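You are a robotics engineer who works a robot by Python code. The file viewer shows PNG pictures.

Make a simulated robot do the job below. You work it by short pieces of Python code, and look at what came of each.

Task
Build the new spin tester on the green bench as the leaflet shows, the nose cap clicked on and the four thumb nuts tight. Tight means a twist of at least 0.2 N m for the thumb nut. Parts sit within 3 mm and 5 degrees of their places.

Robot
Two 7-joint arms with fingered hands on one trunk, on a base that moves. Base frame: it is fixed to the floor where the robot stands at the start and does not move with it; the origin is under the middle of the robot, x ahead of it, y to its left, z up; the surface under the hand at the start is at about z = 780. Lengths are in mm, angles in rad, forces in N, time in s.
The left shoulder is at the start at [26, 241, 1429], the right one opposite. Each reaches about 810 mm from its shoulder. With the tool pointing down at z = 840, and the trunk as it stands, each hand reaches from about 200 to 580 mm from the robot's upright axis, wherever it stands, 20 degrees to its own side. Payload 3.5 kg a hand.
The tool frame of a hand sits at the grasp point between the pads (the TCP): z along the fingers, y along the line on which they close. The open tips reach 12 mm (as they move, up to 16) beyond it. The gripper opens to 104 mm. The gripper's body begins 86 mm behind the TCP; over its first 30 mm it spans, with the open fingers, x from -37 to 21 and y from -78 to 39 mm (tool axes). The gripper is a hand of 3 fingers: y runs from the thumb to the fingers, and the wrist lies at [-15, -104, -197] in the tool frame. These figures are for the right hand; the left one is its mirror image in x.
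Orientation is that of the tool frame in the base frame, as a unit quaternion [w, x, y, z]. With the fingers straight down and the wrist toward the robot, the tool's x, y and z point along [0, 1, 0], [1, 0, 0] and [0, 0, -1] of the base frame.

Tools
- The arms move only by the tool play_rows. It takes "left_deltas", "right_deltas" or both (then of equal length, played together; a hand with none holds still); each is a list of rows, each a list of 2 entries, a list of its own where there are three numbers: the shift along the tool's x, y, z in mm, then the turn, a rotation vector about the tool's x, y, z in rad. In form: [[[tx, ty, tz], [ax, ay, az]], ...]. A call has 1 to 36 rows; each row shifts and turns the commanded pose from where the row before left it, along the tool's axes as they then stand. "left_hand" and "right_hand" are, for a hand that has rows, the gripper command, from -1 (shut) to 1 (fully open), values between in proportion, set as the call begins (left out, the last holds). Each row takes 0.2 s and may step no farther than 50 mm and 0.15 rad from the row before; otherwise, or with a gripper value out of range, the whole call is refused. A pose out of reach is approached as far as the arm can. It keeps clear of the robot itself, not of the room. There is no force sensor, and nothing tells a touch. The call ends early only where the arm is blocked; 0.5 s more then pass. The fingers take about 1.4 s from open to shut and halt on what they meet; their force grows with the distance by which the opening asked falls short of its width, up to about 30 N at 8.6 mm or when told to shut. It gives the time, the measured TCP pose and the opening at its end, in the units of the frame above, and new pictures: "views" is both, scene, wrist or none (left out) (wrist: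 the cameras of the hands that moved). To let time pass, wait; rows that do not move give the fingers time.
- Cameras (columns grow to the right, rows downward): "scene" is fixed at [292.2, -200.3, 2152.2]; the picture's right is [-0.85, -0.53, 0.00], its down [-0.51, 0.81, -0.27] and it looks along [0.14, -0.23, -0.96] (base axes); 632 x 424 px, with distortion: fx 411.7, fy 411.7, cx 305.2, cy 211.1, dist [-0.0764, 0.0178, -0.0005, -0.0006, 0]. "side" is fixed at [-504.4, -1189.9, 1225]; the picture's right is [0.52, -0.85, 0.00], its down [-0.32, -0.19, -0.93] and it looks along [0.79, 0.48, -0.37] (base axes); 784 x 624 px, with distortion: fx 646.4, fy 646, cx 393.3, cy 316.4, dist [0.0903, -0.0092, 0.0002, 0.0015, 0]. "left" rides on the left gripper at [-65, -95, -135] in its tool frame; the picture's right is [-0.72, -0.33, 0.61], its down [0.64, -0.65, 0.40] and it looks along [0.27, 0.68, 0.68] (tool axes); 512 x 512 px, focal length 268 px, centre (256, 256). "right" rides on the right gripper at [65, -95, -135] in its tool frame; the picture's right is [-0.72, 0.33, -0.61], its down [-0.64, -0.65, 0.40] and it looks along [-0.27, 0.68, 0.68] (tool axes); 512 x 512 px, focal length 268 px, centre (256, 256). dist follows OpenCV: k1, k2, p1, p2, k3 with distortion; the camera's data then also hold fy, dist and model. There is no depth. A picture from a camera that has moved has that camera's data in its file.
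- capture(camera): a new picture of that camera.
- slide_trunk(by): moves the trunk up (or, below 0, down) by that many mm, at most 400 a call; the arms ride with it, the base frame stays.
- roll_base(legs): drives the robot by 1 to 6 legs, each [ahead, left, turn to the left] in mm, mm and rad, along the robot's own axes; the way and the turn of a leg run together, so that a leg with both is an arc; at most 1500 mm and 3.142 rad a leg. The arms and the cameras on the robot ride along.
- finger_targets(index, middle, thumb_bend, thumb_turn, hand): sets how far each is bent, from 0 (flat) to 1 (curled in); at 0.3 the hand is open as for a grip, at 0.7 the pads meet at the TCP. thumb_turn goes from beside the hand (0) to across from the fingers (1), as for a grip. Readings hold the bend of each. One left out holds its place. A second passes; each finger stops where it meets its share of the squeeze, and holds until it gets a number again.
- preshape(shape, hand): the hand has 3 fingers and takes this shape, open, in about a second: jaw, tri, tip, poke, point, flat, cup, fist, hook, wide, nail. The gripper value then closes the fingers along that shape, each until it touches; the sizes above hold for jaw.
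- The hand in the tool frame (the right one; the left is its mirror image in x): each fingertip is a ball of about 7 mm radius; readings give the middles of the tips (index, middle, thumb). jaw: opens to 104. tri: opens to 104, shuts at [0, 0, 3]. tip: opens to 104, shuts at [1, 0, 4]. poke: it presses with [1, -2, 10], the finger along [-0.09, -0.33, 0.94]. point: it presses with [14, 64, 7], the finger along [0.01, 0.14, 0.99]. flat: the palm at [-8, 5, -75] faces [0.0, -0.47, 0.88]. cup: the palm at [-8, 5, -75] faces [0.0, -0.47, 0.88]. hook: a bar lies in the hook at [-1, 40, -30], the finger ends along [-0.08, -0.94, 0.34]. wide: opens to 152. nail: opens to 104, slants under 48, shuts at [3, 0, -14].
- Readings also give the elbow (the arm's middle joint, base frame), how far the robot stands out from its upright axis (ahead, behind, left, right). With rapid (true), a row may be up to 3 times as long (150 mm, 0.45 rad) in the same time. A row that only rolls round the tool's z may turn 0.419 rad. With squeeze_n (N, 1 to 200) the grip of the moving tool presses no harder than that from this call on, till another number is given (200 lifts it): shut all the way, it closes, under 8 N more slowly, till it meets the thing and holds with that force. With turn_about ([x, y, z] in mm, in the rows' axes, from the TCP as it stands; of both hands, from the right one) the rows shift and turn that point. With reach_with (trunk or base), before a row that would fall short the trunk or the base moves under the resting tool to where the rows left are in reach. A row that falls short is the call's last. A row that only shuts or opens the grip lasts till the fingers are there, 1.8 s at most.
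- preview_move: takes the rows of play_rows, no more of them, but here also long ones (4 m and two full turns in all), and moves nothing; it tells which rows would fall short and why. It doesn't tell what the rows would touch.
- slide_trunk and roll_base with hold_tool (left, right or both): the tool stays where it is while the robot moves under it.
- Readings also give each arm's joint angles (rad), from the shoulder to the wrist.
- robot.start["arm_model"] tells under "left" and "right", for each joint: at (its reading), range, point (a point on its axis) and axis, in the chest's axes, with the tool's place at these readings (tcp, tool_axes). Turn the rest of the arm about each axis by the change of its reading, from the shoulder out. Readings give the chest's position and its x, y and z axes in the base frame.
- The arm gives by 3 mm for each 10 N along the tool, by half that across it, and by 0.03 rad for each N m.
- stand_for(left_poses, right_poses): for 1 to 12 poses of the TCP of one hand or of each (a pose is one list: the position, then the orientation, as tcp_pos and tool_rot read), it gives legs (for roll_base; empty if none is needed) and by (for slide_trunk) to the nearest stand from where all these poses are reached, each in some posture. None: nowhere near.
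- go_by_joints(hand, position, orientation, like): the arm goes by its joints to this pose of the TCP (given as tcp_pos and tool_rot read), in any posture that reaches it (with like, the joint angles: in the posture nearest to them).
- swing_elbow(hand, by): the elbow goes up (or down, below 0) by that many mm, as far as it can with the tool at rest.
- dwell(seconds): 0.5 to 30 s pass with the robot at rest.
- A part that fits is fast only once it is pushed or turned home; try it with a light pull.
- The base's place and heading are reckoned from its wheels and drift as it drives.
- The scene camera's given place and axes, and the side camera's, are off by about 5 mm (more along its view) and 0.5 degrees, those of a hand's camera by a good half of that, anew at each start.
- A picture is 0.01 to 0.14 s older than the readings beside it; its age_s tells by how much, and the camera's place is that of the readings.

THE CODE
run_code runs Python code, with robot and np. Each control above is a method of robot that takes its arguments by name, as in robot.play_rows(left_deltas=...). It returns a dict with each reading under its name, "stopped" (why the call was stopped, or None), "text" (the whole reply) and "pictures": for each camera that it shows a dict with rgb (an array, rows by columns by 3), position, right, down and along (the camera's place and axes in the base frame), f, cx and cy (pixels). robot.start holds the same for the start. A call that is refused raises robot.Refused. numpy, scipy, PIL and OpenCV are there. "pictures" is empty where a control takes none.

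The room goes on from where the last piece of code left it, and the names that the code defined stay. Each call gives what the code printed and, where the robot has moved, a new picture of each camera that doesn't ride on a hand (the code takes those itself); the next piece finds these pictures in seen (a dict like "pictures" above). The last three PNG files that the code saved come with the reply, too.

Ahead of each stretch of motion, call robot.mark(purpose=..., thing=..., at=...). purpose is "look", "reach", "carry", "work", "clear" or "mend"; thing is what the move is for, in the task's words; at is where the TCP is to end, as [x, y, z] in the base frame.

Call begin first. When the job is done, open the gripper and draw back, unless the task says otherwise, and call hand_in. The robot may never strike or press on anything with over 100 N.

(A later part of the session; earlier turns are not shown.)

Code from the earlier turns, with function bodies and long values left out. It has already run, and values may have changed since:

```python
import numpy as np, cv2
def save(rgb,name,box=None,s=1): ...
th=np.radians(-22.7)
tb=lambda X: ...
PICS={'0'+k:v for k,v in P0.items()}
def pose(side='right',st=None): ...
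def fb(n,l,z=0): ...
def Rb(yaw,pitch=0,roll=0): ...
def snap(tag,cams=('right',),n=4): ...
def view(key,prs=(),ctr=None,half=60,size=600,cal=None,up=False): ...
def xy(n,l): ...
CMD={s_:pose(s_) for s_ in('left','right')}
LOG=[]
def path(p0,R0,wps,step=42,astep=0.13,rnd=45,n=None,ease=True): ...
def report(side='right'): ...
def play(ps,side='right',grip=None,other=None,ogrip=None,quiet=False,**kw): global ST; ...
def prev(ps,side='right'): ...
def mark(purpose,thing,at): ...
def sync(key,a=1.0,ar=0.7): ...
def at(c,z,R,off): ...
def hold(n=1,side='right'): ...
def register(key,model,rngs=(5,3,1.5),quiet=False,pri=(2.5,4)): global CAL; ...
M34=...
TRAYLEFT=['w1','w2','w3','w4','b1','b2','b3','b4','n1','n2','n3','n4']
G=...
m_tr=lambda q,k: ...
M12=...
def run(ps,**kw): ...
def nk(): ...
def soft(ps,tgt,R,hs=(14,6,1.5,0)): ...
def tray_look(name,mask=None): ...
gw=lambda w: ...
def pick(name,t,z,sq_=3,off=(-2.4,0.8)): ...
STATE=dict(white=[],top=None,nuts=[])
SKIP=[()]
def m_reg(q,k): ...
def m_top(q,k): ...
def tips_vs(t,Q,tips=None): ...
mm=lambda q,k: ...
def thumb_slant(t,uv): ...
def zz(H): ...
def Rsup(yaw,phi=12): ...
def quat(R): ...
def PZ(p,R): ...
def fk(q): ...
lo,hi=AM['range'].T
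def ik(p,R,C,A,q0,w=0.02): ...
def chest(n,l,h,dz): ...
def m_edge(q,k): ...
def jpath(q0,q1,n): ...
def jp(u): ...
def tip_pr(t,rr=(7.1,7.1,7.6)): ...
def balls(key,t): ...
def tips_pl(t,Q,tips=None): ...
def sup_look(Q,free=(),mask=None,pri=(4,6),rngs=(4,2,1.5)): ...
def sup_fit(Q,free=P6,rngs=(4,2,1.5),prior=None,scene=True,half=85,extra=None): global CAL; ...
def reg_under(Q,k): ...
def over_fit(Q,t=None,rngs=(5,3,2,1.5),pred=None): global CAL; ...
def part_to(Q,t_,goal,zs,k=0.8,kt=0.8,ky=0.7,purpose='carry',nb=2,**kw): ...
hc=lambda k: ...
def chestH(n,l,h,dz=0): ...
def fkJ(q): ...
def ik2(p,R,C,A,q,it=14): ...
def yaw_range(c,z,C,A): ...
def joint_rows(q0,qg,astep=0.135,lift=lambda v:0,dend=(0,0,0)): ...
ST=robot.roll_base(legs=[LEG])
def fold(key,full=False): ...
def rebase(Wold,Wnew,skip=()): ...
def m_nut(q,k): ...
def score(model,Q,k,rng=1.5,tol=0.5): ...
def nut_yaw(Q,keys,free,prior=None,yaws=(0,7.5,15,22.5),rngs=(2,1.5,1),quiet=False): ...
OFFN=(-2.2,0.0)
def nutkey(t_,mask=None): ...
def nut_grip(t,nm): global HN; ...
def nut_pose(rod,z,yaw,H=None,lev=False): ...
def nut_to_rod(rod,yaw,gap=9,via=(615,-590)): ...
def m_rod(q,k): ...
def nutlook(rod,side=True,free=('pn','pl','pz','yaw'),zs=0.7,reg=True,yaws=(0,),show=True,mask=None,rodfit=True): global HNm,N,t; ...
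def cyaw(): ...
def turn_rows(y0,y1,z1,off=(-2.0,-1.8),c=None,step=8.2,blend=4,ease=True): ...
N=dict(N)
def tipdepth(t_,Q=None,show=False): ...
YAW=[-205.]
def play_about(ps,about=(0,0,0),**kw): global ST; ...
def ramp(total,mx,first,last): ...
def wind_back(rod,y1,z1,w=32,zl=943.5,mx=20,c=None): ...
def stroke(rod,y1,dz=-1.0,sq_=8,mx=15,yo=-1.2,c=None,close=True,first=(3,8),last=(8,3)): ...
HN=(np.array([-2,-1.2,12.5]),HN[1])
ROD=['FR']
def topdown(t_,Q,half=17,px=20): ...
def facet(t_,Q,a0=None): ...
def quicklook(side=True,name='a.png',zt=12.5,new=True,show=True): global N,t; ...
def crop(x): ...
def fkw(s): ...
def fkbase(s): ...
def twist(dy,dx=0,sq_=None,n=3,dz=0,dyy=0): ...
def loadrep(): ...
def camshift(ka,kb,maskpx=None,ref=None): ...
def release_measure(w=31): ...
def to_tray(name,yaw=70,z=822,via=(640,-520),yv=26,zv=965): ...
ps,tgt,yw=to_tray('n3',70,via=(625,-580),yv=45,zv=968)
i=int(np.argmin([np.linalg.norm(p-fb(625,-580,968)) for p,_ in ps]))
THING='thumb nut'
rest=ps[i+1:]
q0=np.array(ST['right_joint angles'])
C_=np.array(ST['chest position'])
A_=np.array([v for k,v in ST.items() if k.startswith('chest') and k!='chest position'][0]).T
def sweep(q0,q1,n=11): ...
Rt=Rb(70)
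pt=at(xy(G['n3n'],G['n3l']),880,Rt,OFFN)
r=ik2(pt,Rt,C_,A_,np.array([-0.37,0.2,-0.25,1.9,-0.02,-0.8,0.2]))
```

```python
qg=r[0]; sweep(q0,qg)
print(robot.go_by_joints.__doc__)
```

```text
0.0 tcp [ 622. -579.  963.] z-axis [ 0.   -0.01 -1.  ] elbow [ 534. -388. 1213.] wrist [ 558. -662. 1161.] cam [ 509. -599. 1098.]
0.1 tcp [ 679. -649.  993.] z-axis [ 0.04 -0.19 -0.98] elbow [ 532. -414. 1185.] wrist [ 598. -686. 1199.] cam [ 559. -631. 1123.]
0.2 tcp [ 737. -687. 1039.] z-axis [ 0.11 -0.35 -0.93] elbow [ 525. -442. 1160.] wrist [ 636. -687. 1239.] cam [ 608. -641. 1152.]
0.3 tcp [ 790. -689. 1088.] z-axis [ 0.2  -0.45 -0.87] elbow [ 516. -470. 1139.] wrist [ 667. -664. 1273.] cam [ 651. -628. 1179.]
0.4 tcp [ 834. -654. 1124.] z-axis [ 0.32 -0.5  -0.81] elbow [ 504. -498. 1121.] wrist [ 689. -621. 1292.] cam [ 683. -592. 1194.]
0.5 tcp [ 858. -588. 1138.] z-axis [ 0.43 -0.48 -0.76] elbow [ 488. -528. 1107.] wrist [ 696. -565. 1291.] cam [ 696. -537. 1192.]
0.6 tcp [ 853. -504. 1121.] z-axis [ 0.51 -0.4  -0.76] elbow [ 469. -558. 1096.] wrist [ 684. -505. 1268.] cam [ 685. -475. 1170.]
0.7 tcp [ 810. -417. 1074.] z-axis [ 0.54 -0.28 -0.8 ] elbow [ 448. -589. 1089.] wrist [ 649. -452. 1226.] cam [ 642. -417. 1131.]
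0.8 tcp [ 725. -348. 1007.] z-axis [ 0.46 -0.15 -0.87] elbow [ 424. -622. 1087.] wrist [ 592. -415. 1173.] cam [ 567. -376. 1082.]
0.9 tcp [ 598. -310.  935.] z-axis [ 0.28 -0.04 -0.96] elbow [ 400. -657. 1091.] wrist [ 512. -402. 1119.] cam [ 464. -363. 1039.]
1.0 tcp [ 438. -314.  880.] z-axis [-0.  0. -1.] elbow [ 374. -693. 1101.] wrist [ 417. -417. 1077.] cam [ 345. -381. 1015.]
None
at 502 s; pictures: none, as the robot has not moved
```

```python
def selfmotion(p,R,q,sgn,n=60,st=0.08):
    pc,Rc=A_.T@(p-C_),A_.T@R; out=[]; q=q.copy(); prevn=None
    for i in range(n):
        for _ in range(3):
            T,B,J,O=fkJ(q); M=Rc@B.T; e=np.r_[(pc-T)/300,0.5*np.array([M[2,1]-M[1,2],M[0,2]-M[2,0],M[1,0]-M[0,1]])]; q=q+np.linalg.pinv(J)@e
        nv=np.linalg.svd(J)[2][-1]
        if prevn is None: nv=nv*np.sign(nv[0])*sgn
        elif nv@prevn<0: nv=-nv
        out.append((q.copy(),tb(C_+A_@O[3]))); prevn=nv; q=q+st*nv
    return out
p,R=pose('right')
for q,e in selfmotion(p,R,q0,-1,70)[::4]: print(np.round(q,2),np.round(e),'OUT' if np.any((q<lo)|(q>hi)) else '')
print(tb(C_+A_@fkJ(q0)[3][1]))
```

```text
[ 1.06 -0.11  2.28  2.29 -0.18 -1.89 -2.27] [ 534. -387. 1214.] 
[ 0.92 -0.21  2.16  2.29 -0.05 -1.91 -2.08] [ 494. -390. 1184.] 
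[ 0.76 -0.3   2.03  2.29  0.08 -1.91 -1.88] [ 455. -401. 1158.] 
[ 0.6  -0.36  1.89  2.29  0.21 -1.88 -1.7 ] [ 417. -421. 1136.] 
[ 0.43 -0.4   1.73  2.29  0.32 -1.83 -1.52] [ 383. -447. 1118.] 
[ 0.25 -0.41  1.57  2.29  0.43 -1.77 -1.35] [ 352. -481. 1105.] OUT
[ 0.06 -0.4   1.41  2.29  0.52 -1.69 -1.19] [ 325. -520. 1097.] 
[-0.12 -0.36  1.24  2.29  0.6  -1.59 -1.03] [ 304. -565. 1096.] 
[-0.29 -0.29  1.09  2.29  0.66 -1.47 -0.87] [ 289. -615. 1100.] 
[-0.46 -0.19  0.95  2.29  0.71 -1.34 -0.72] [ 283. -667. 1112.] 
[-0.61 -0.06  0.82  2.29  0.74 -1.2  -0.55] [ 287. -720. 1132.] 
[-0.75  0.08  0.71  2.29  0.75 -1.06 -0.38] [ 300. -768. 1158.] 
[-0.87  0.24  0.63  2.29  0.73 -0.92 -0.19] [ 323. -809. 1188.] 
[-0.98  0.39  0.56  2.29  0.66 -0.79  0.01] [ 353. -840. 1220.] 
[-1.08  0.54  0.51  2.29  0.57 -0.68  0.23] [ 385. -860. 1251.] 
[-1.17  0.67  0.48  2.29  0.44 -0.61  0.46] [ 416. -871. 1278.] OUT
[-1.24  0.79  0.46  2.29  0.29 -0.56  0.7 ] [ 445. -874. 1301.] OUT
[-1.32  0.9   0.45  2.29  0.13 -0.53  0.94] [ 473. -872. 1322.] OUT
[ 387.18 -588.85 1385.83]
at 502 s; pictures: none, as the robot has not moved
```

```python
for n_,l_,z_,y_ in [(622,-579,963,70),(622,-600,950,70),(610,-610,940,70),(600,-620,930,70),(622,-620,963,70),(600,-640,930,70),(622,-579,900,70),(590,-600,900,70)]:
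    pp,RR=fb(n_,l_,z_),Rb(y_); qq,err,_=ik2(pp,RR,C_,A_,q0); sm=selfmotion(pp,RR,qq,-1,60); j=np.argmin([q[1] for q,e in sm]); k=np.argmin([e[2] for q,e in sm])
    print(n_,l_,z_,y_,'q',np.round(qq,2),'q2 min',round(sm[j][0][1],2),'at q1',round(sm[j][0][0],2),'lowest elbow',np.round(sm[k][1]),np.round(sm[k][0],2))
```

```text
622 -579 963 70 q [ 0.93 -0.07  2.1   2.17 -0.35 -1.95 -2.51] q2 min -0.25 at q1 0.29 lowest elbow [ 352. -578. 1085.] [-0.04 -0.21  1.29  2.16  0.7  -1.9  -1.37]
622 -600 950 70 q [ 0.81 -0.05  2.07  2.11 -0.24 -1.95 -2.44] q2 min -0.21 at q1 0.21 lowest elbow [ 361. -572. 1084.] [ 0.   -0.19  1.4   2.1   0.68 -1.92 -1.49]
610 -610 940 70 q [ 0.69 -0.09  2.05  2.1  -0.1  -1.95 -2.35] q2 min -0.23 at q1 0.15 lowest elbow [ 353. -572. 1085.] [-0.01 -0.22  1.44  2.08  0.69 -1.91 -1.54]
600 -620 930 70 q [ 0.59 -0.12  2.02  2.08  0.03 -1.95 -2.28] q2 min -0.24 at q1 0.07 lowest elbow [ 354. -561. 1086.] [ 0.03 -0.24  1.52  2.06  0.66 -1.94 -1.64]
622 -620 963 70 q [ 0.89  0.07  2.13  2.12 -0.41 -1.95 -2.61] q2 min -0.16 at q1 0.15 lowest elbow [ 375. -576. 1083.] [ 0.03 -0.15  1.47  2.1   0.69 -2.01 -1.51]
600 -640 930 70 q [ 0.54 -0.07  2.03  2.05  0.04 -1.95 -2.28] q2 min -0.2 at q1 0.04 lowest elbow [ 365. -568. 1084.] [ 0.04 -0.2   1.59  2.02  0.66 -1.98 -1.69]
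622 -579 900 70 q [ 0.63 -0.2   1.96  1.96  0.02 -1.95 -2.22] q2 min -0.28 at q1 0.25 lowest elbow [ 344. -571. 1087.] [-0.04 -0.24  1.3   1.96  0.66 -1.72 -1.53]
590 -600 900 70 q [ 0.52 -0.23  1.98  2.01  0.15 -1.95 -2.2 ] q2 min -0.32 at q1 0.09 lowest elbow [ 334. -550. 1090.] [ 0.01 -0.31  1.47  2.01  0.63 -1.81 -1.68]
at 502 s; pictures: none, as the robot has not moved
```

```python
p0,R0=CMD['right']; ps=path(p0,R0,[(fb(615,-575,945),Rb(66))]); print(prev(ps))
mark('reach',THING,tgt); run(ps); YAW[0]=66.
print(tb(np.array(ST['right_elbow'])))
ST=robot.swing_elbow(hand='right',by=-(ST['right_elbow'][2]-1070)); print(ST['text'][:300]); report(); print(tb(np.array(ST['right_elbow'])))
p0,R0=CMD['right']; R=Rb(70); rest=soft(path(p0,R0,[(np.r_[(tgt+fb(15,-40))[:2],885],R),(tgt+[0,0,14],R)],step=46,rnd=25),tgt,R,(6,1.5,0)); print(prev(rest))
```

```text
every row is in reach
right fingertips at the last pose, as now bent (base frame): [[359.0, -748.0, 937.0], [371.0, -760.0, 937.0], [327.0, -786.0, 938.0]]
right t=503.7 at [ 613.81 -576.48  941.9 ] yaw 65.4 meas-cmd [-1.19 -1.48 -3.1 ] rot [ -2.02  -1.98 -10.21] w=35.5 q=[1.021, -0.023, 2.267, 2.142, -0.386, -1.972, -2.618] chest z 1388.3 stopped=None
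[ 552.35 -405.45 1206.1 ]
clock: 504.7
left_tcp_pos: [55.1, 0.5, 994.9]
left_tool_rot: [0.001, 0.272, 0.962, 0.001]
left_width: 103.4
left_shape: jaw
left_bend: [0.3, 0.3, 0.3, 0.97]
left_fingertips: [[-6.4, 58.4, 3.7], [12.2, 59.5, 3.3], [-0.6, -58.6, 1.9]]
left_joint angles: [-0.356, 0.134, 0.438, 2.316, 0.134, -1.367, 0.2
right t=504.7 at [ 613.16 -576.21  942.1 ] yaw 65.3 meas-cmd [-1.84 -1.21 -2.9 ] rot [ -2.     0.02 -12.04] w=35.5 q=[0.93, -0.094, 2.189, 2.145, -0.279, -2.014, -2.489] chest z 1386.0 stopped=None
[ 524.   -407.12 1186.  ]
right hand would fall short: row 5, 6, 7, 8, 9, 10 (row 5: joint 2, 3 at its end (1 is at the shoulder); short by 28.0 mm and 0.0 rad; another posture of the arm reaches the last pose; with reach_with the robot looks for a place from which the rows are in reach)
right fingertips at the last pose, as now bent (base frame): [[298.0, -438.0, 812.0], [312.0, -449.0, 812.0], [269.0, -478.0, 814.0]]
at 505 s; pictures: scene, side
```

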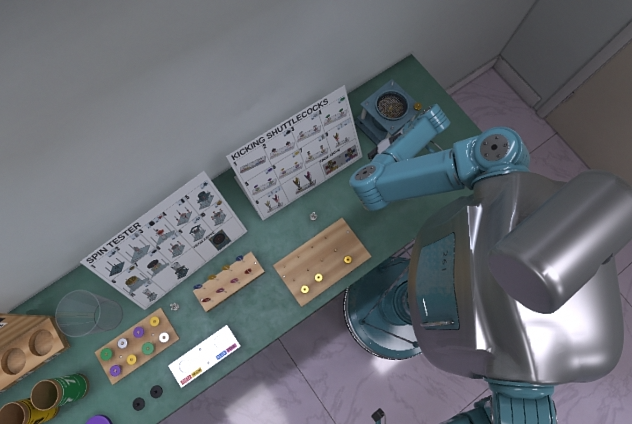

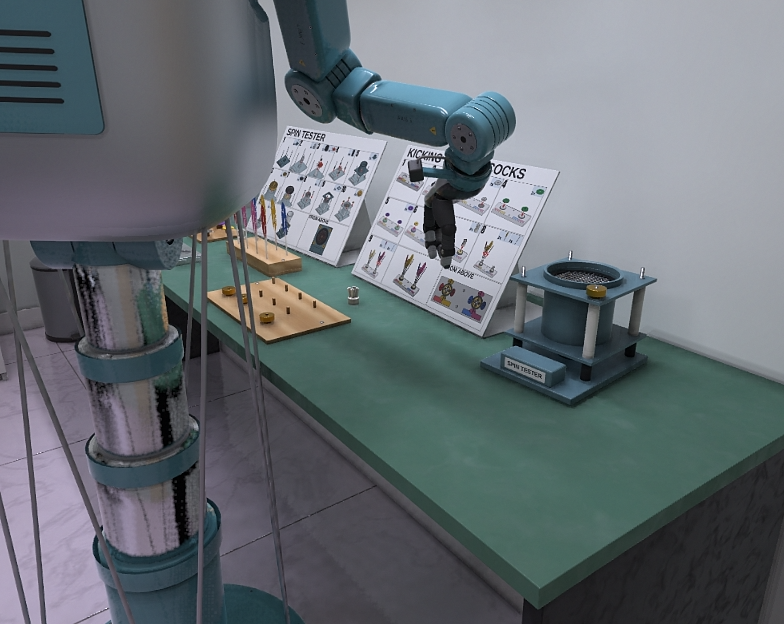

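```python
q0=np.array(ST['right_joint angles']); C_=np.array(ST['chest position']); A_=np.array([v for k,v in ST.items() if k.startswith('chest') and k!='chest position'][0]).T
def ikfree(p,R,q):
    pc,Rc=A_.T@(p-C_),A_.T@R; q=q.copy()
    for _ in range(15):
        T,B,J,O=fkJ(q); M=Rc@B.T; e=np.r_[(pc-T)/300,0.5*np.array([M[2,1]-M[1,2],M[0,2]-M[2,0],M[1,0]-M[0,1]])]; q=q+np.clip(np.linalg.pinv(J)@e,-.2,.2)
    return q
res=[]
for n_ in(560,590,615):
  for l_ in(-600,-575,-545):
    for z_ in(845,880,915):
      for y_ in(66,80):
        pp,RR=fb(n_,l_,z_),Rb(y_); qq=ikfree(pp,RR,q0); sm=selfmotion(pp,RR,qq,-1,36,0.1); Qs=np.array([q for q,e in sm]); Qs=Qs[Qs[:,0]>-0.4]
        res.append((min(Qs[:,1].min()+0.401,Qs[:,5].min()+2.007),n_,l_,z_,y_,Qs[:,1].min(),Qs[:,5].min()))
for r in sorted(res,reverse=True)[:14]: print(np.round(r,2))
```

```text
[   0.14  615.   -575.    845.     80.     -0.24   -1.86]
[   0.14  615.   -600.    845.     66.     -0.26   -1.82]
[   0.11  615.   -600.    845.     80.     -0.19   -1.9 ]
[   0.11  615.   -545.    845.     80.     -0.29   -1.81]
[   0.1   590.   -575.    845.     80.     -0.3    -1.88]
[   0.09  615.   -575.    845.     66.     -0.31   -1.77]
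[   0.09  615.   -545.    880.     80.     -0.31   -1.92]
[   0.09  590.   -600.    845.     80.     -0.25   -1.92]
[   0.09  615.   -600.    880.     66.     -0.27   -1.92]
[   0.08  615.   -575.    880.     66.     -0.33   -1.88]
[   0.07  590.   -600.    845.     66.     -0.33   -1.84]
[   0.07  560.   -600.    845.     80.     -0.33   -1.94]
[   0.06  590.   -600.    880.     66.     -0.34   -1.95]
[   0.04  590.   -545.    845.     80.     -0.36   -1.83]
at 505 s; pictures: none, as the robot has not moved
```

```python
p0,R0=CMD['right']; ps=path(p0,R0,[(fb(610,-575,856),Rb(72))]); print(prev(ps))
mark('reach',THING,tgt); run(ps); YAW[0]=72.
print(tb(np.array(ST['right_elbow'])))
ST=robot.swing_elbow(hand='right',by=-(ST['right_elbow'][2]-1065)); report(); print(tb(np.array(ST['right_elbow'])))
p0,R0=CMD['right']; R=Rb(70); rest=soft(path(p0,R0,[(np.r_[tgt[:2],856],R),(tgt+[0,0,14],R)],step=46,rnd=25),tgt,R,(6,1.5,0)); print(prev(rest))
```

```text
every row is in reach
right fingertips at the last pose, as now bent (base frame): [[352.0, -745.0, 848.0], [365.0, -756.0, 848.0], [324.0, -786.0, 849.0]]
right t=505.9 at [ 607.87 -577.56  849.9 ] yaw 71.4 meas-cmd [-2.13 -2.56 -6.1 ] rot [ -2.16   3.91 -10.94] w=35.5 q=[0.853, -0.017, 2.335, 1.805, -0.291, -1.787, -2.656] chest z 1386.0 stopped=None
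[ 529.48 -434.21 1164.6 ]
right t=507.1 at [ 608.09 -577.57  850.4 ] yaw 71.2 meas-cmd [-1.91 -2.57 -5.6 ] rot [ -4.16   3.83 -13.51] w=35.5 q=[0.572, -0.211, 2.002, 1.808, 0.063, -1.831, -2.279] chest z 1385.6 stopped=None
[ 446.48 -451.91 1121.  ]
right hand would fall short: row 5, 6, 7, 8 (row 5: joint 2, 3 at its end (1 is at the shoulder); short by 32.0 mm and 0.0 rad; another posture of the arm reaches the last pose; with reach_with the robot looks for a place from which the rows are in reach)
right fingertips at the last pose, as now bent (base frame): [[299.0, -438.0, 812.0], [312.0, -449.0, 812.0], [269.0, -478.0, 814.0]]
at 507 s; pictures: scene, side
```

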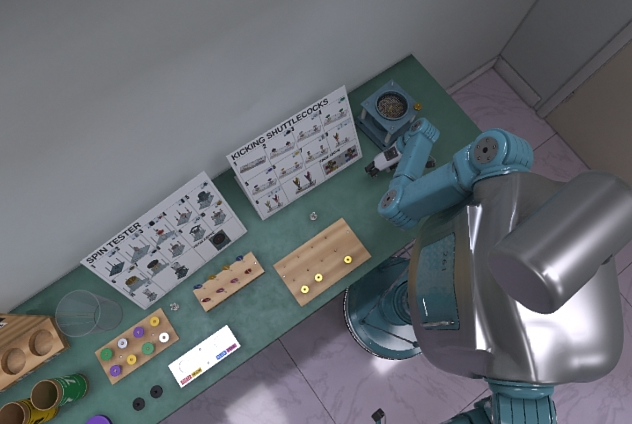

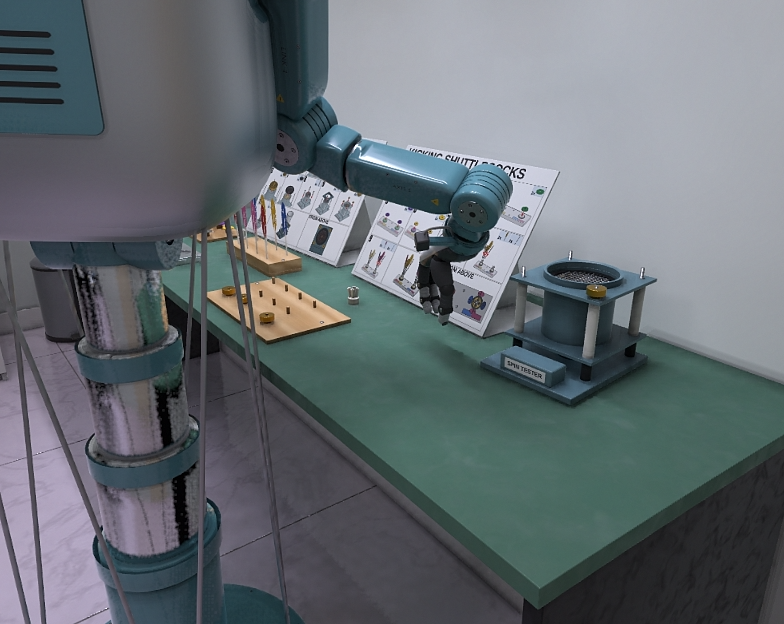

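```python
print([l for l in ST['text'].split('\n') if 'elbow' in l or 'stopp' in l or 'far' in l])
q0=np.array(ST['right_joint angles']); C_=np.array(ST['chest position']); A_=np.array([v for k,v in ST.items() if k.startswith('chest') and k!='chest position'][0]).T
res=[]
for n_ in(560,590):
  for l_ in(-640,-680,-720,-760):
    for z_ in(825,856):
      for y_ in(30,50,72):
        pp,RR=fb(n_,l_,z_),Rb(y_); qq=ikfree(pp,RR,q0); sm=selfmotion(pp,RR,qq,-1,36,0.1)+selfmotion(pp,RR,qq,1,10,0.1); Qs=np.array([q for q,e in sm]); Qs=Qs[(Qs[:,0]>-0.4)&(Qs[:,0]<0.6)]
        pr=prev([(pp,RR)]).split('\n')[0][:22]
        print(n_,l_,z_,y_,np.round([Qs[:,1].min(),Qs[:,5].min()],2),pr) if Qs[:,1].min()>-0.16 else None
```

```text
['left_elbow: [-201.2, -266.1, 1099.9]', 'right_elbow: [237.5, -589.2, 1121.0]', 'right hand out of reach, approached as far as the arm can: row 1']
560 -720 825 72 [-0.11 -1.96] every row is in reach
560 -720 856 72 [-0.13 -2.06] every row is in reach
560 -760 825 50 [-0.14 -1.88] every row is in reach
560 -760 825 72 [-0.02 -1.96] every row is in reach
560 -760 856 72 [-0.04 -2.07] every row is in reach
590 -680 825 72 [-0.12 -1.9 ] every row is in reach
590 -680 856 72 [-0.13 -2.01] every row is in reach
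590 -720 825 50 [-0.16 -1.82] every row is in reach
590 -720 825 72 [-0.03 -1.92] every row is in reach
590 -720 856 72 [-0.05 -2.03] every row is in reach
590 -760 825 50 [-0.07 -1.83] every row is in reach
590 -760 825 72 [ 0.06 -1.92] every row is in reach
590 -760 856 50 [-0.09 -1.94] every row is in reach
590 -760 856 72 [ 0.04 -2.03] every row is in reach
at 507 s; pictures: scene, side
```

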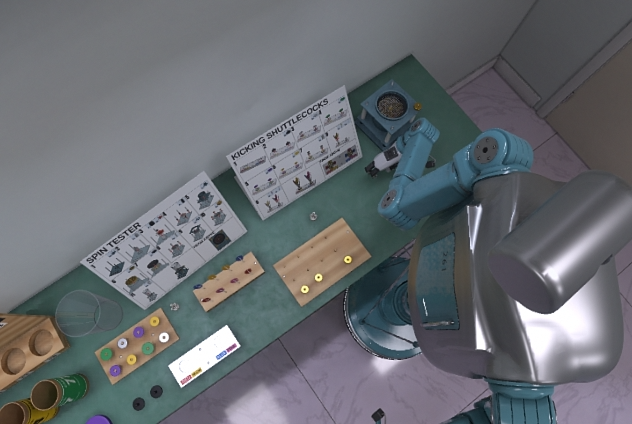

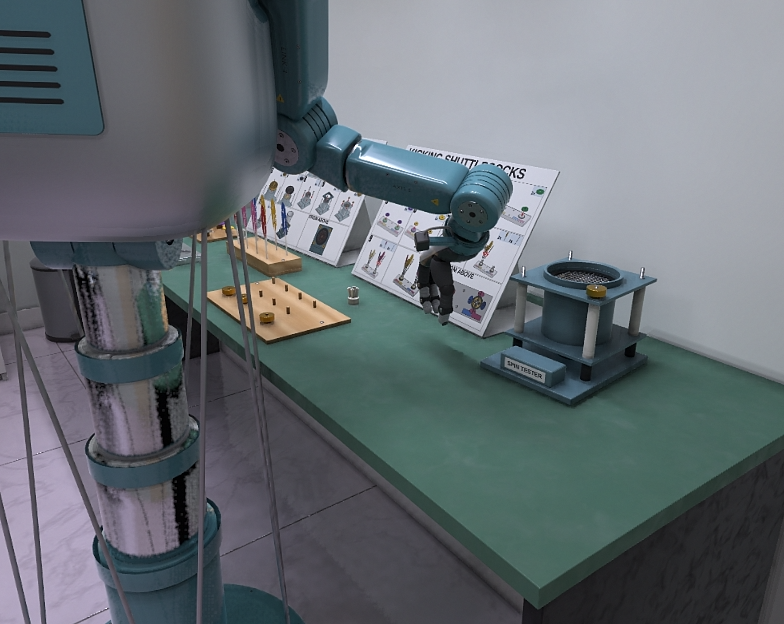

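```python
print(G['sf'],G['sz'])
p0,R0=CMD['right']; R=Rb(70)
for l_,z_,y_,y2 in [(-740,835,72,60),(-760,835,50,40),(-780,840,30,30),(-800,850,10,20),(-800,835,60,30),(-760,850,0,20)]:
    ps=soft(path(p0,R0,[(fb(590,l_,z_),Rb(y_)),(fb(560,-560,850),Rb(y2)),(np.r_[tgt[:2],850],R),(tgt+[0,0,14],R)],step=46,rnd=25),tgt,R,(6,1.5,0))
    print(l_,z_,y_,len(ps),prev(ps).split('\n')[0][:150])
```

```text
138.31794040783254 797.0701026422681
-740 835 72 18 right hand would fall short: row 11, 12, 13, 14 (row 11: joint 2, 3 at its end (1 is at the shoulder); short by 45.0 mm and 0.035 rad; another posture
-760 835 50 19 right hand would fall short: row 11, 12, 13, 14, 15 (row 11: joint 2, 3 at its end (1 is at the shoulder); short by 34.0 mm and 0.07 rad; another post
-780 840 30 22 right hand would fall short: row 13, 14, 15, 16, 17, 18 (row 13: joint 2, 3 at its end (1 is at the shoulder); short by 23.0 mm and 0.052 rad; another
-800 850 10 25 right hand would fall short: row 15, 16, 17, 18, 19, 20 (row 15: joint 2, 3 at its end (1 is at the shoulder); short by 29.0 mm and 0.087 rad; another
-800 835 60 21 right hand would fall short: row 12, 13, 14, 15, 16, 17 (row 12: joint 2, 3 at its end (1 is at the shoulder); short by 18.0 mm and 0.035 rad; another
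-760 850 0 26 right hand would fall short: row 16, 17, 18, 19, 20, 21 (row 16: joint 2, 3 at its end (1 is at the shoulder); short by 35.0 mm and 0.105 rad; another
at 507 s; pictures: scene, side
```

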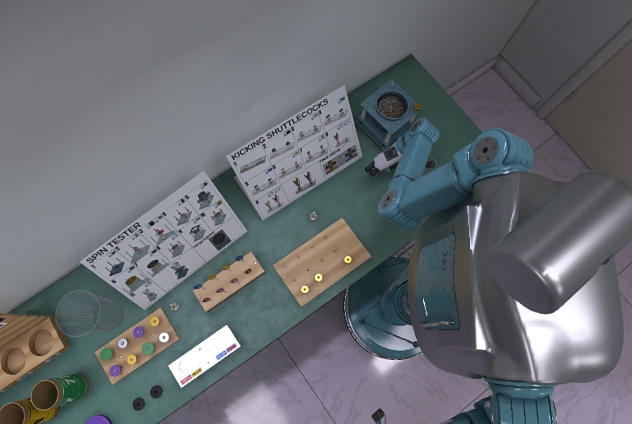

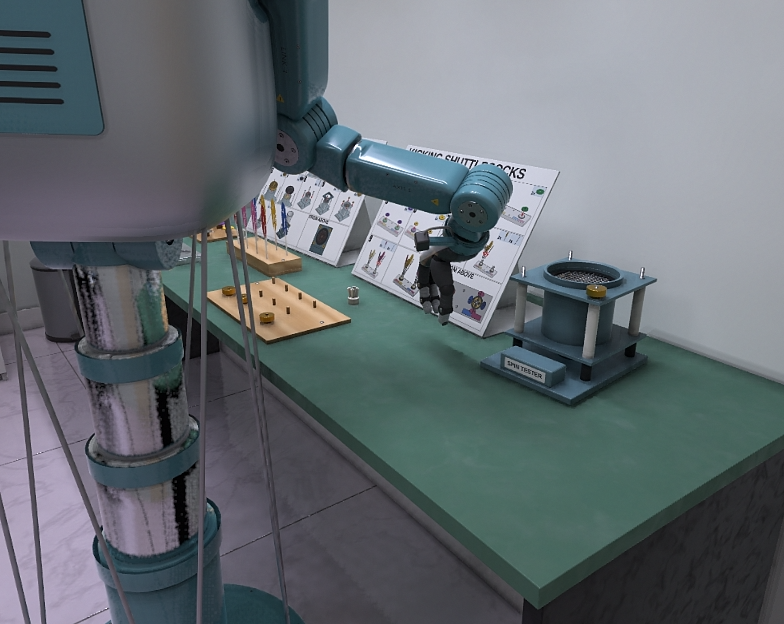

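```python
for tg,yy,like in [(at(xy(G['n3n'],G['n3l']),870,Rb(70),OFFN),70,[-0.36,0.23,-0.47,2.03,-0.13,-0.96,0.24]),(fb(520,-500,870),70,[-0.6,0.2,0.3,2.1,0.5,-0.9,-0.3]),(fb(540,-560,870),70,[-0.6,0.1,0.7,2.1,0.8,-1.2,-0.7])]:
    qg=ikfree(tg,Rb(yy),np.array(like)); print(np.round(qg,2)); sweep(q0,qg,9)
```

```text
[-0.36  0.22 -0.47  2.   -0.14 -0.92  0.25]
0.0 tcp [ 609. -578.  850.] z-axis [-0.01 -0.   -1.  ] elbow [ 449. -451. 1122.] wrist [ 591. -681. 1048.] cam [ 518. -646.  986.]
0.1 tcp [ 675. -622.  880.] z-axis [-0.   -0.22 -0.98] elbow [ 449. -481. 1108.] wrist [ 647. -678. 1095.] cam [ 578. -652. 1026.]
0.2 tcp [ 735. -630.  918.] z-axis [ 0.05 -0.38 -0.93] elbow [ 447. -510. 1098.] wrist [ 687. -648. 1136.] cam [ 625. -628. 1057.]
0.4 tcp [ 779. -602.  949.] z-axis [ 0.13 -0.46 -0.88] elbow [ 441. -539. 1091.] wrist [ 706. -597. 1161.] cam [ 654. -582. 1074.]
0.5 tcp [ 796. -543.  965.] z-axis [ 0.24 -0.48 -0.85] elbow [ 432. -567. 1086.] wrist [ 698. -535. 1166.] cam [ 657. -522. 1074.]
0.6 tcp [ 775. -465.  958.] z-axis [ 0.32 -0.41 -0.85] elbow [ 420. -596. 1084.] wrist [ 664. -475. 1152.] cam [ 628. -458. 1057.]
0.8 tcp [ 708. -389.  931.] z-axis [ 0.34 -0.28 -0.9 ] elbow [ 406. -627. 1085.] wrist [ 602. -430. 1123.] cam [ 563. -405. 1032.]
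0.9 tcp [ 593. -332.  895.] z-axis [ 0.24 -0.12 -0.96] elbow [ 391. -658. 1090.] wrist [ 517. -409. 1091.] cam [ 465. -376. 1010.]
1.0 tcp [ 438. -314.  870.] z-axis [ 0. -0. -1.] elbow [ 374. -692. 1101.] wrist [ 417. -417. 1067.] cam [ 345. -381. 1005.]
[-0.83  0.26  0.18  2.11  0.65 -0.69 -0.54]
0.0 tcp [ 609. -578.  850.] z-axis [-0.01 -0.   -1.  ] elbow [ 449. -451. 1122.] wrist [ 591. -681. 1048.] cam [ 518. -646.  986.]
0.1 tcp [ 662. -659.  873.] z-axis [ 0.06 -0.25 -0.97] elbow [ 438. -496. 1101.] wrist [ 619. -709. 1086.] cam [ 554. -685. 1012.]
0.2 tcp [ 713. -705.  908.] z-axis [ 0.16 -0.41 -0.9 ] elbow [ 425. -542. 1088.] wrist [ 642. -715. 1121.] cam [ 589. -701. 1035.]
0.4 tcp [ 755. -711.  942.] z-axis [ 0.27 -0.49 -0.83] elbow [ 409. -589. 1083.] wrist [ 658. -702. 1143.] cam [ 616. -696. 1050.]
0.5 tcp [ 778. -682.  958.] z-axis [ 0.37 -0.48 -0.79] elbow [ 392. -635. 1086.] wrist [ 661. -676. 1149.] cam [ 628. -673. 1053.]
0.6 tcp [ 770. -631.  952.] z-axis [ 0.43 -0.4  -0.81] elbow [ 374. -679. 1096.] wrist [ 649. -646. 1139.] cam [ 618. -639. 1042.]
0.8 tcp [ 725. -574.  926.] z-axis [ 0.4  -0.27 -0.88] elbow [ 357. -722. 1115.] wrist [ 617. -620. 1117.] cam [ 580. -604. 1023.]
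0.9 tcp [ 639. -527.  893.] z-axis [ 0.26 -0.13 -0.96] elbow [ 340. -761. 1141.] wrist [ 567. -604. 1089.] cam [ 513. -578. 1007.]
1.0 tcp [ 520. -500.  870.] z-axis [ 0. -0. -1.] elbow [ 326. -796. 1174.] wrist [ 499. -603. 1067.] cam [ 426. -567. 1005.]
[-0.79 -0.01  0.55  2.05  0.98 -0.94 -1.08]
0.0 tcp [ 609. -578.  850.] z-axis [-0.01 -0.   -1.  ] elbow [ 449. -451. 1122.] wrist [ 591. -681. 1048.] cam [ 518. -646.  986.]
0.1 tcp [ 643. -642.  862.] z-axis [ 0.07 -0.18 -0.98] elbow [ 430. -489. 1102.] wrist [ 604. -707. 1072.] cam [ 538. -681.  999.]
0.2 tcp [ 675. -681.  882.] z-axis [ 0.16 -0.31 -0.94] elbow [ 409. -529. 1089.] wrist [ 615. -719. 1094.] cam [ 557. -701. 1012.]
0.4 tcp [ 700. -694.  900.] z-axis [ 0.24 -0.36 -0.9 ] elbow [ 387. -570. 1083.] wrist [ 622. -719. 1108.] cam [ 571. -707. 1021.]
0.5 tcp [ 711. -684.  910.] z-axis [ 0.3  -0.36 -0.88] elbow [ 363. -610. 1084.] wrist [ 623. -710. 1114.] cam [ 576. -700. 1024.]
0.6 tcp [ 703. -657.  909.] z-axis [ 0.32 -0.3  -0.9 ] elbow [ 339. -649. 1092.] wrist [ 614. -696. 1110.] cam [ 568. -684. 1020.]
0.8 tcp [ 672. -622.  897.] z-axis [ 0.28 -0.22 -0.93] elbow [ 315. -687. 1108.] wrist [ 595. -682. 1099.] cam [ 543. -664. 1012.]
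0.9 tcp [ 616. -588.  882.] z-axis [ 0.18 -0.11 -0.98] elbow [ 292. -722. 1131.] wrist [ 563. -670. 1083.] cam [ 502. -644. 1005.]
1.0 tcp [ 540. -560.  870.] z-axis [ 0. -0. -1.] elbow [ 271. -754. 1161.] wrist [ 519. -663. 1067.] cam [ 446. -627. 1005.]
at 507 s; pictures: none, as the robot has not moved
```

```python
p0,R0=CMD['right']; ps=path(p0,R0,[(fb(580,-760,836),Rb(66))],step=46); print(prev(ps))
mark('mend',THING,ps[-1][0]); run(ps); YAW[0]=66.
print(tb(np.array(ST['right_elbow'])))
ST=robot.swing_elbow(hand='right',by=-(ST['right_elbow'][2]-1065)); report(); print(tb(np.array(ST['right_elbow'])))
p0,R0=CMD['right']; R=Rb(70)
for y2 in(70,90,40):
    rest=soft(path(p0,R0,[(fb(520,-560,856),Rb(y2)),(np.r_[tgt[:2],850],R),(tgt+[0,0,14],R)],step=46,rnd=25),tgt,R,(6,1.5,0)); print(y2,prev(rest).split('\n')[0])
```

```text
every row is in reach
right fingertips at the last pose, as now bent (base frame): [[253.0, -905.0, 829.0], [266.0, -916.0, 829.0], [221.0, -942.0, 830.0]]
right t=508.6 at [ 578.12 -762.46  835.3 ] yaw 65.3 meas-cmd [-1.88 -2.46 -0.7 ] rot [  0.02   2.   -12.04] w=35.5 q=[0.272, 0.209, 2.292, 1.424, 0.063, -1.943, -2.466] chest z 1386.1 stopped=None
[ 485.86 -602.8  1102.4 ]
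right t=509.5 at [ 579.6  -761.84  835.9 ] yaw 65.4 meas-cmd [-0.4  -1.84 -0.1 ] rot [ -3.95   4.05 -10.21] w=35.5 q=[0.099, 0.087, 2.051, 1.428, 0.391, -1.89, -2.225] chest z 1386.3 stopped=None
[ 432.17 -614.63 1089.7 ]
70 every row is in reach
90 every row is in reach
40 every row is in reach
at 510 s; pictures: scene, side
```

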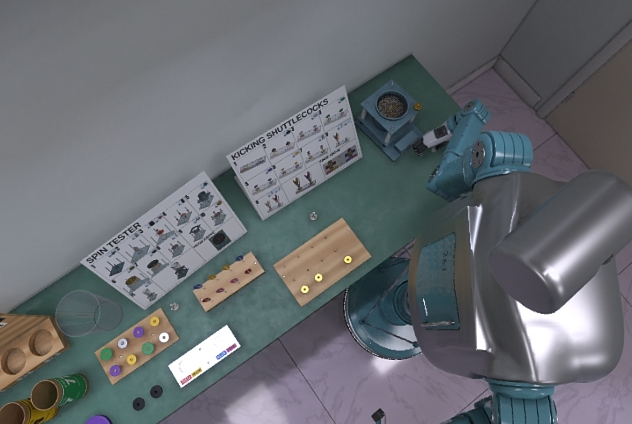

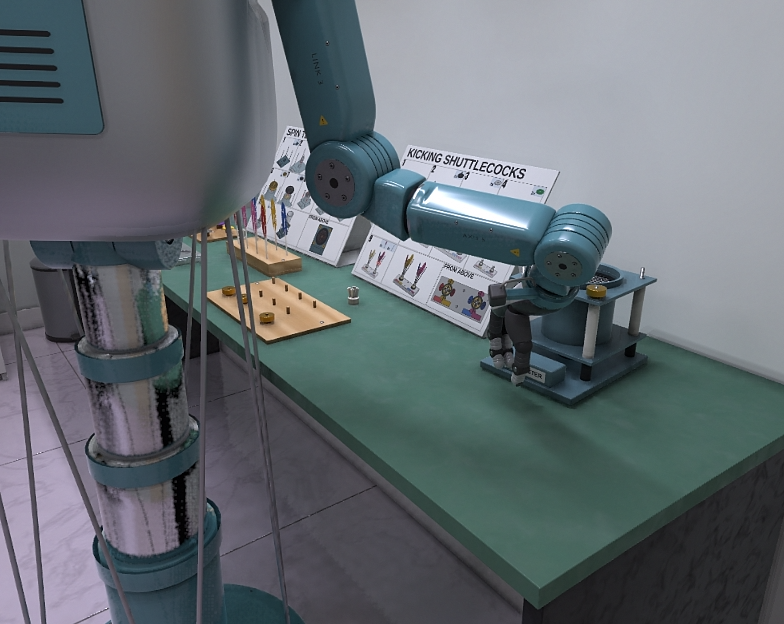

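```python
rest=soft(path(p0,R0,[(fb(520,-560,856),Rb(70)),(np.r_[tgt[:2],850],R),(tgt+[0,0,14],R)],step=42,rnd=25),tgt,R,(6,1.5,0))
mark('reach',THING,tgt); run(rest,grip=gw(38)); YAW[0]=70.
t=tray_look('n3')
```

```text
right t=514.9 at [ 441.94 -312.02  817.  ] yaw 69.3 meas-cmd [ 3.56  1.69 -5.  ] rot [ -7.95  -2.19 -12.79] w=38.0 q=[-0.316, 0.202, -0.482, 1.775, -0.173, -0.757, 0.3] chest z 1385.9 stopped=None

    212right 144/168 med 0.15;
e [-0.43  2.3   0.   -3.82  2.2   4.59] tcp [ 437.34 -312.61  820.24]
part in tool [-3.56 -0.66  0.02] tilt [   1.87   -8.62 -999.96]
at 515 s; pictures: scene, side, a.png
```

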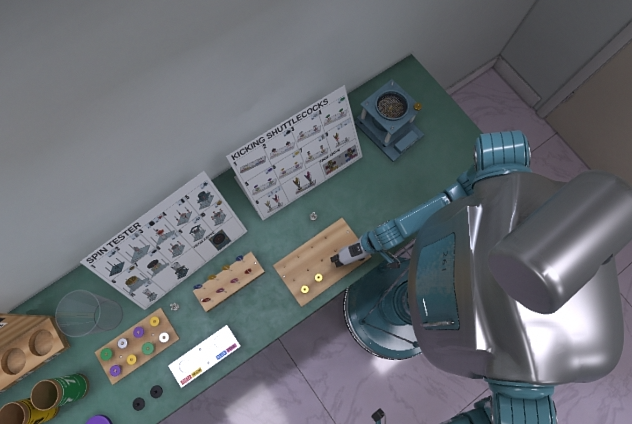

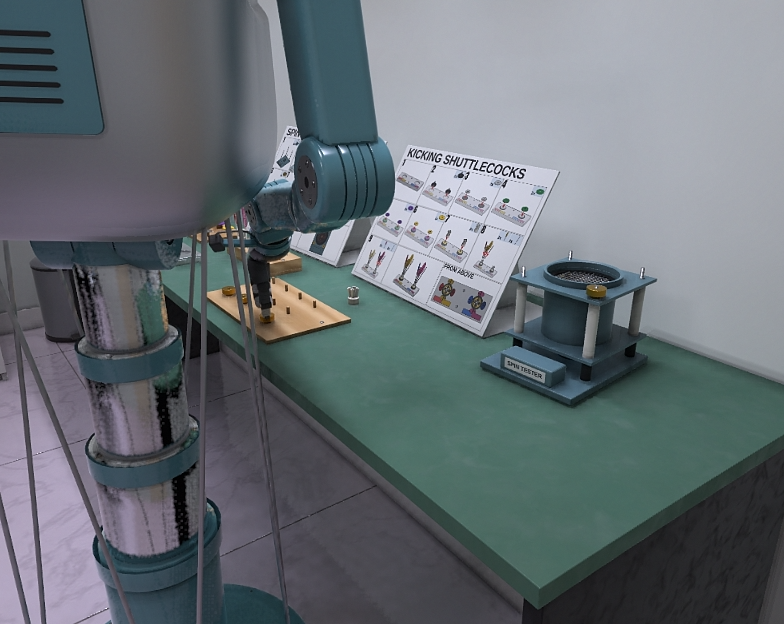

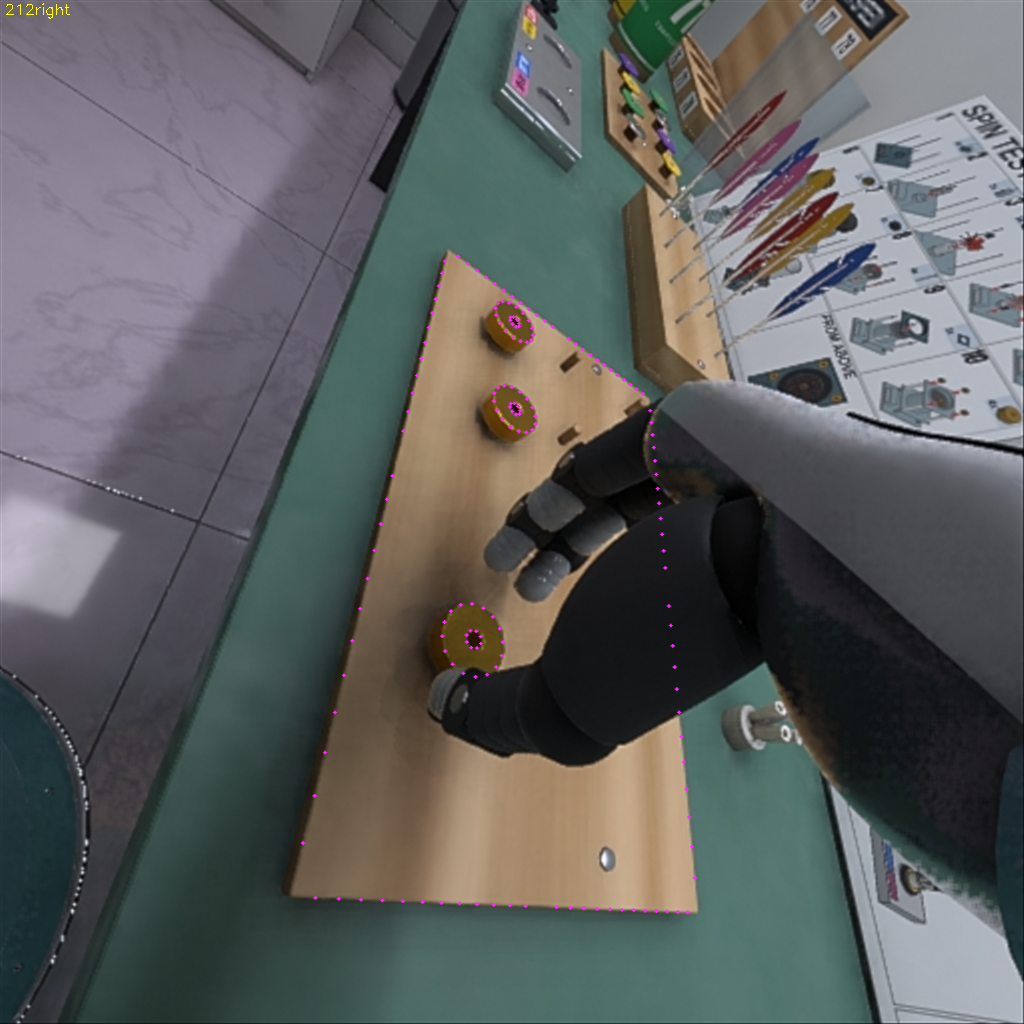

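```python
def take_nut(name):
    global t,N
    pick(name,t,803.8,sq_=5,off=OFFN); TRAYLEFT.remove(name)
    t=nk(); snap(t,('right',),4); PICS[t+'right']['mask']=M34|M12; register(t+'right',m_tr,rngs=(4,2.5,1.5))
    N=nut_grip(t,name); sync(t+'right',1,0.7)
take_nut('n3')
```

```text
213right 143/168 med 0.16;
e [ 0.17  1.92 -0.6  -4.25  0.85  4.84] tcp [ 438.47 -314.04  803.16]
part in tool [-2.01  0.28 -0.  ] tilt [  -0.47    4.02 -999.99]
right t=516.8 at [ 442.43 -313.44  800.7 ] yaw 69.3 meas-cmd [ 3.96  0.59 -2.46] rot [ -0.86   1.73 -10.93] w=26.3 q=[-0.309, 0.199, -0.478, 1.702, -0.173, -0.684, 0.309] chest z 1385.9 stopped=None
[[5.9, 18.5, 4.0], [-11.0, 16.9, 4.3], [0.1, -23.1, 3.2]]

    214right 126/144 med 0.13;
e [-1.46  2.17 -0.6  -2.72  1.53  4.89] tcp [ 437.97 -314.3   803.36]
pn=440.43(0.27)  pl=-315.09(0.24)  yaw=1.87(2.66)  pz=790.92(0.29)  tn=-7.75(10.27)  tl=-6.11(12.62)
    u214right 56/82 med 0.25;
in tool [-2.61  0.1  12.43] [   8.3    -8.15 -999.93]
at 517 s; pictures: scene, side, a.png
```

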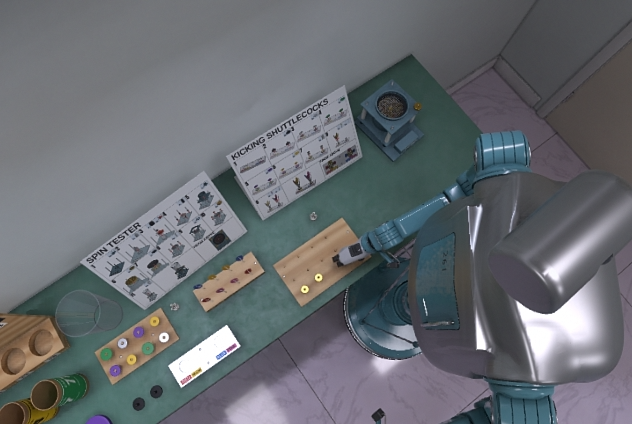

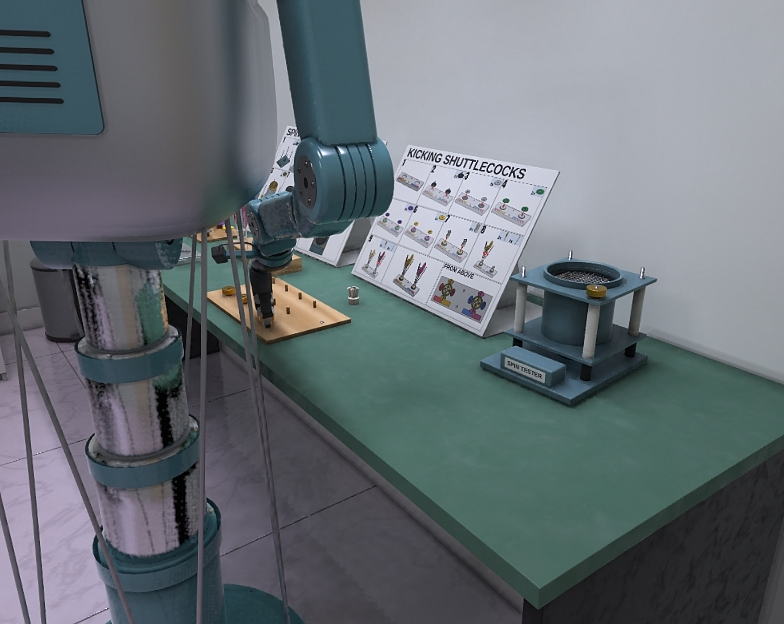

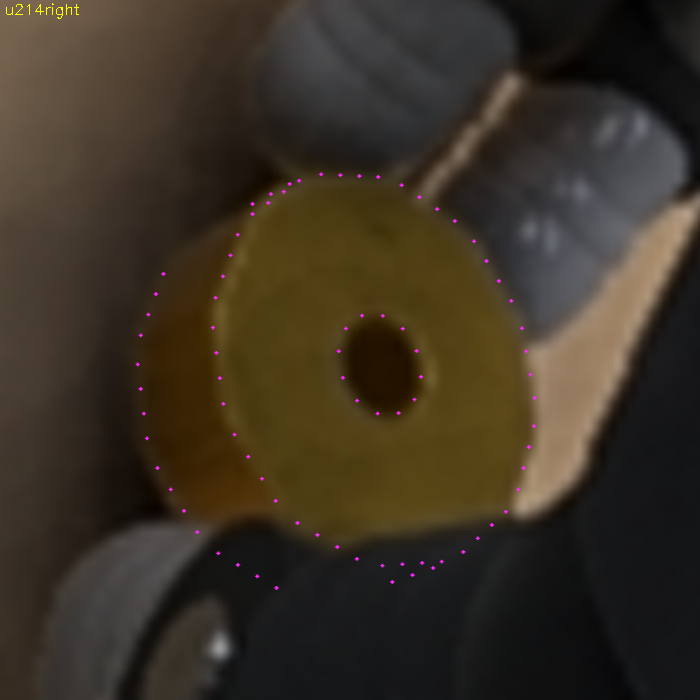

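```python
play(hold(3),grip=-1,squeeze_n=5); print(ST['right_fingertips'])
t=nk(); snap(t,('right',),4); PICS[t+'right']['mask']=M34|M12; register(t+'right',m_tr,rngs=(4,2.5,1.5))
N=nut_grip(t,'n3'); sync(t+'right',1,0.7)
```

```text
right t=517.9 at [ 442.38 -313.57  800.4 ] yaw 69.3 meas-cmd [ 4.4   0.73 -2.96] rot [  0.18  -0.04 -11.25] w=19.7 q=[-0.309, 0.199, -0.476, 1.702, -0.175, -0.682, 0.309] chest z 1385.9 stopped=None
[[6.5, 13.8, 2.3], [-10.8, 14.7, 4.3], [0.8, -19.7, 2.9]]

    215right 126/144 med 0.12;
e [-1.43  2.21 -0.67 -2.73  1.43  4.66] tcp [ 437.89 -314.5   803.17]
pn=439.83(0.28)  pl=-316.50(0.24)  yaw=-4.95(2.41)  pz=790.85(0.29)  tn=13.51(10.42)  tl=-3.13(12.55)
    u215right 55/82 med 0.26;
in tool [-2.54 -1.22 12.31] [ -10.78    2.46 -999.94]
at 518 s; pictures: scene, side, a.png
```

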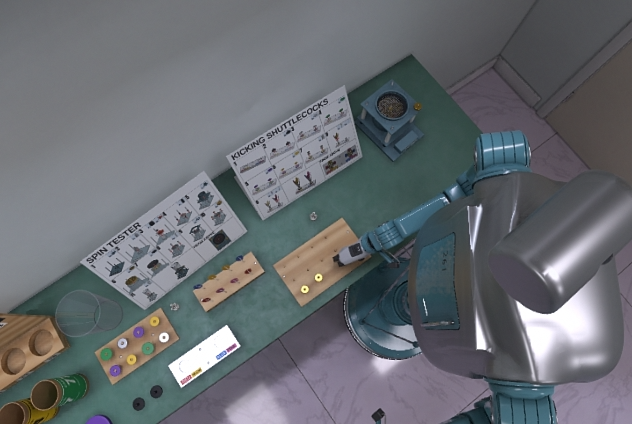

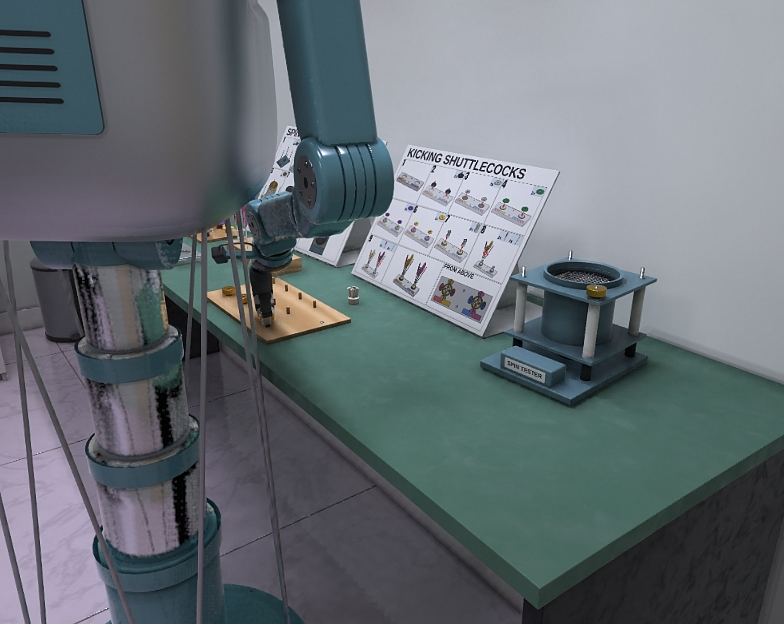

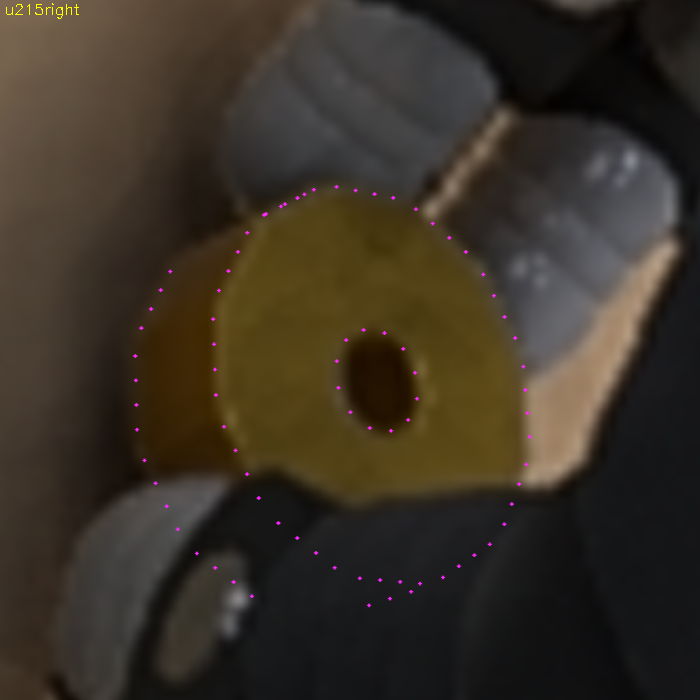

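```python
HN=(HN[0],np.diag([1,1,1.])@HN[1]); ROD[0]='BL'
nut_to_rod('BL',103,gap=7,via=(620,-610)); YAW[0]=103.
nutlook('BL')
save(view(t+'right',m_reg(G,t+'right'),ctr=(256,256),half=256,size=1024),'b.png')
```

```text
23 lowest near stand 957.075593067669
right t=523.0 at [ 808.76 -663.92  953.8 ] yaw 102.5 meas-cmd [ 0.83 -4.69 -3.28] rot [-1.29 -2.52 -8.94] w=16.4 q=[-0.311, 1.026, 0.41, 0.949, 1.787, -1.401, -1.803] chest z 1385.4 stopped=None

    216right 83/222 med 0.11;
e [ 1.78  0.55  1.97  1.95  2.03 -0.44] tcp [ 807.45 -659.46  957.11]
pred {'pn': 810.22, 'pl': -660.15, 'pz': 944.82, 'yaw': 27.96, 'tn': 8.41, 'tl': 10.73}
pn=811.03(0.11)  pl=-660.86(0.22)  pz=944.13(0.23)  yaw=24.98(2.43)
    u216right 52/82 med 0.23;    216side 37/40 med 0.35;
in tool [-3.17 -2.08 12.99]
nut-rod 0.344665999777817 -1.0069299877336562 z 6.365645168104038
at 523 s; pictures: scene, side, a.png, b.png
```

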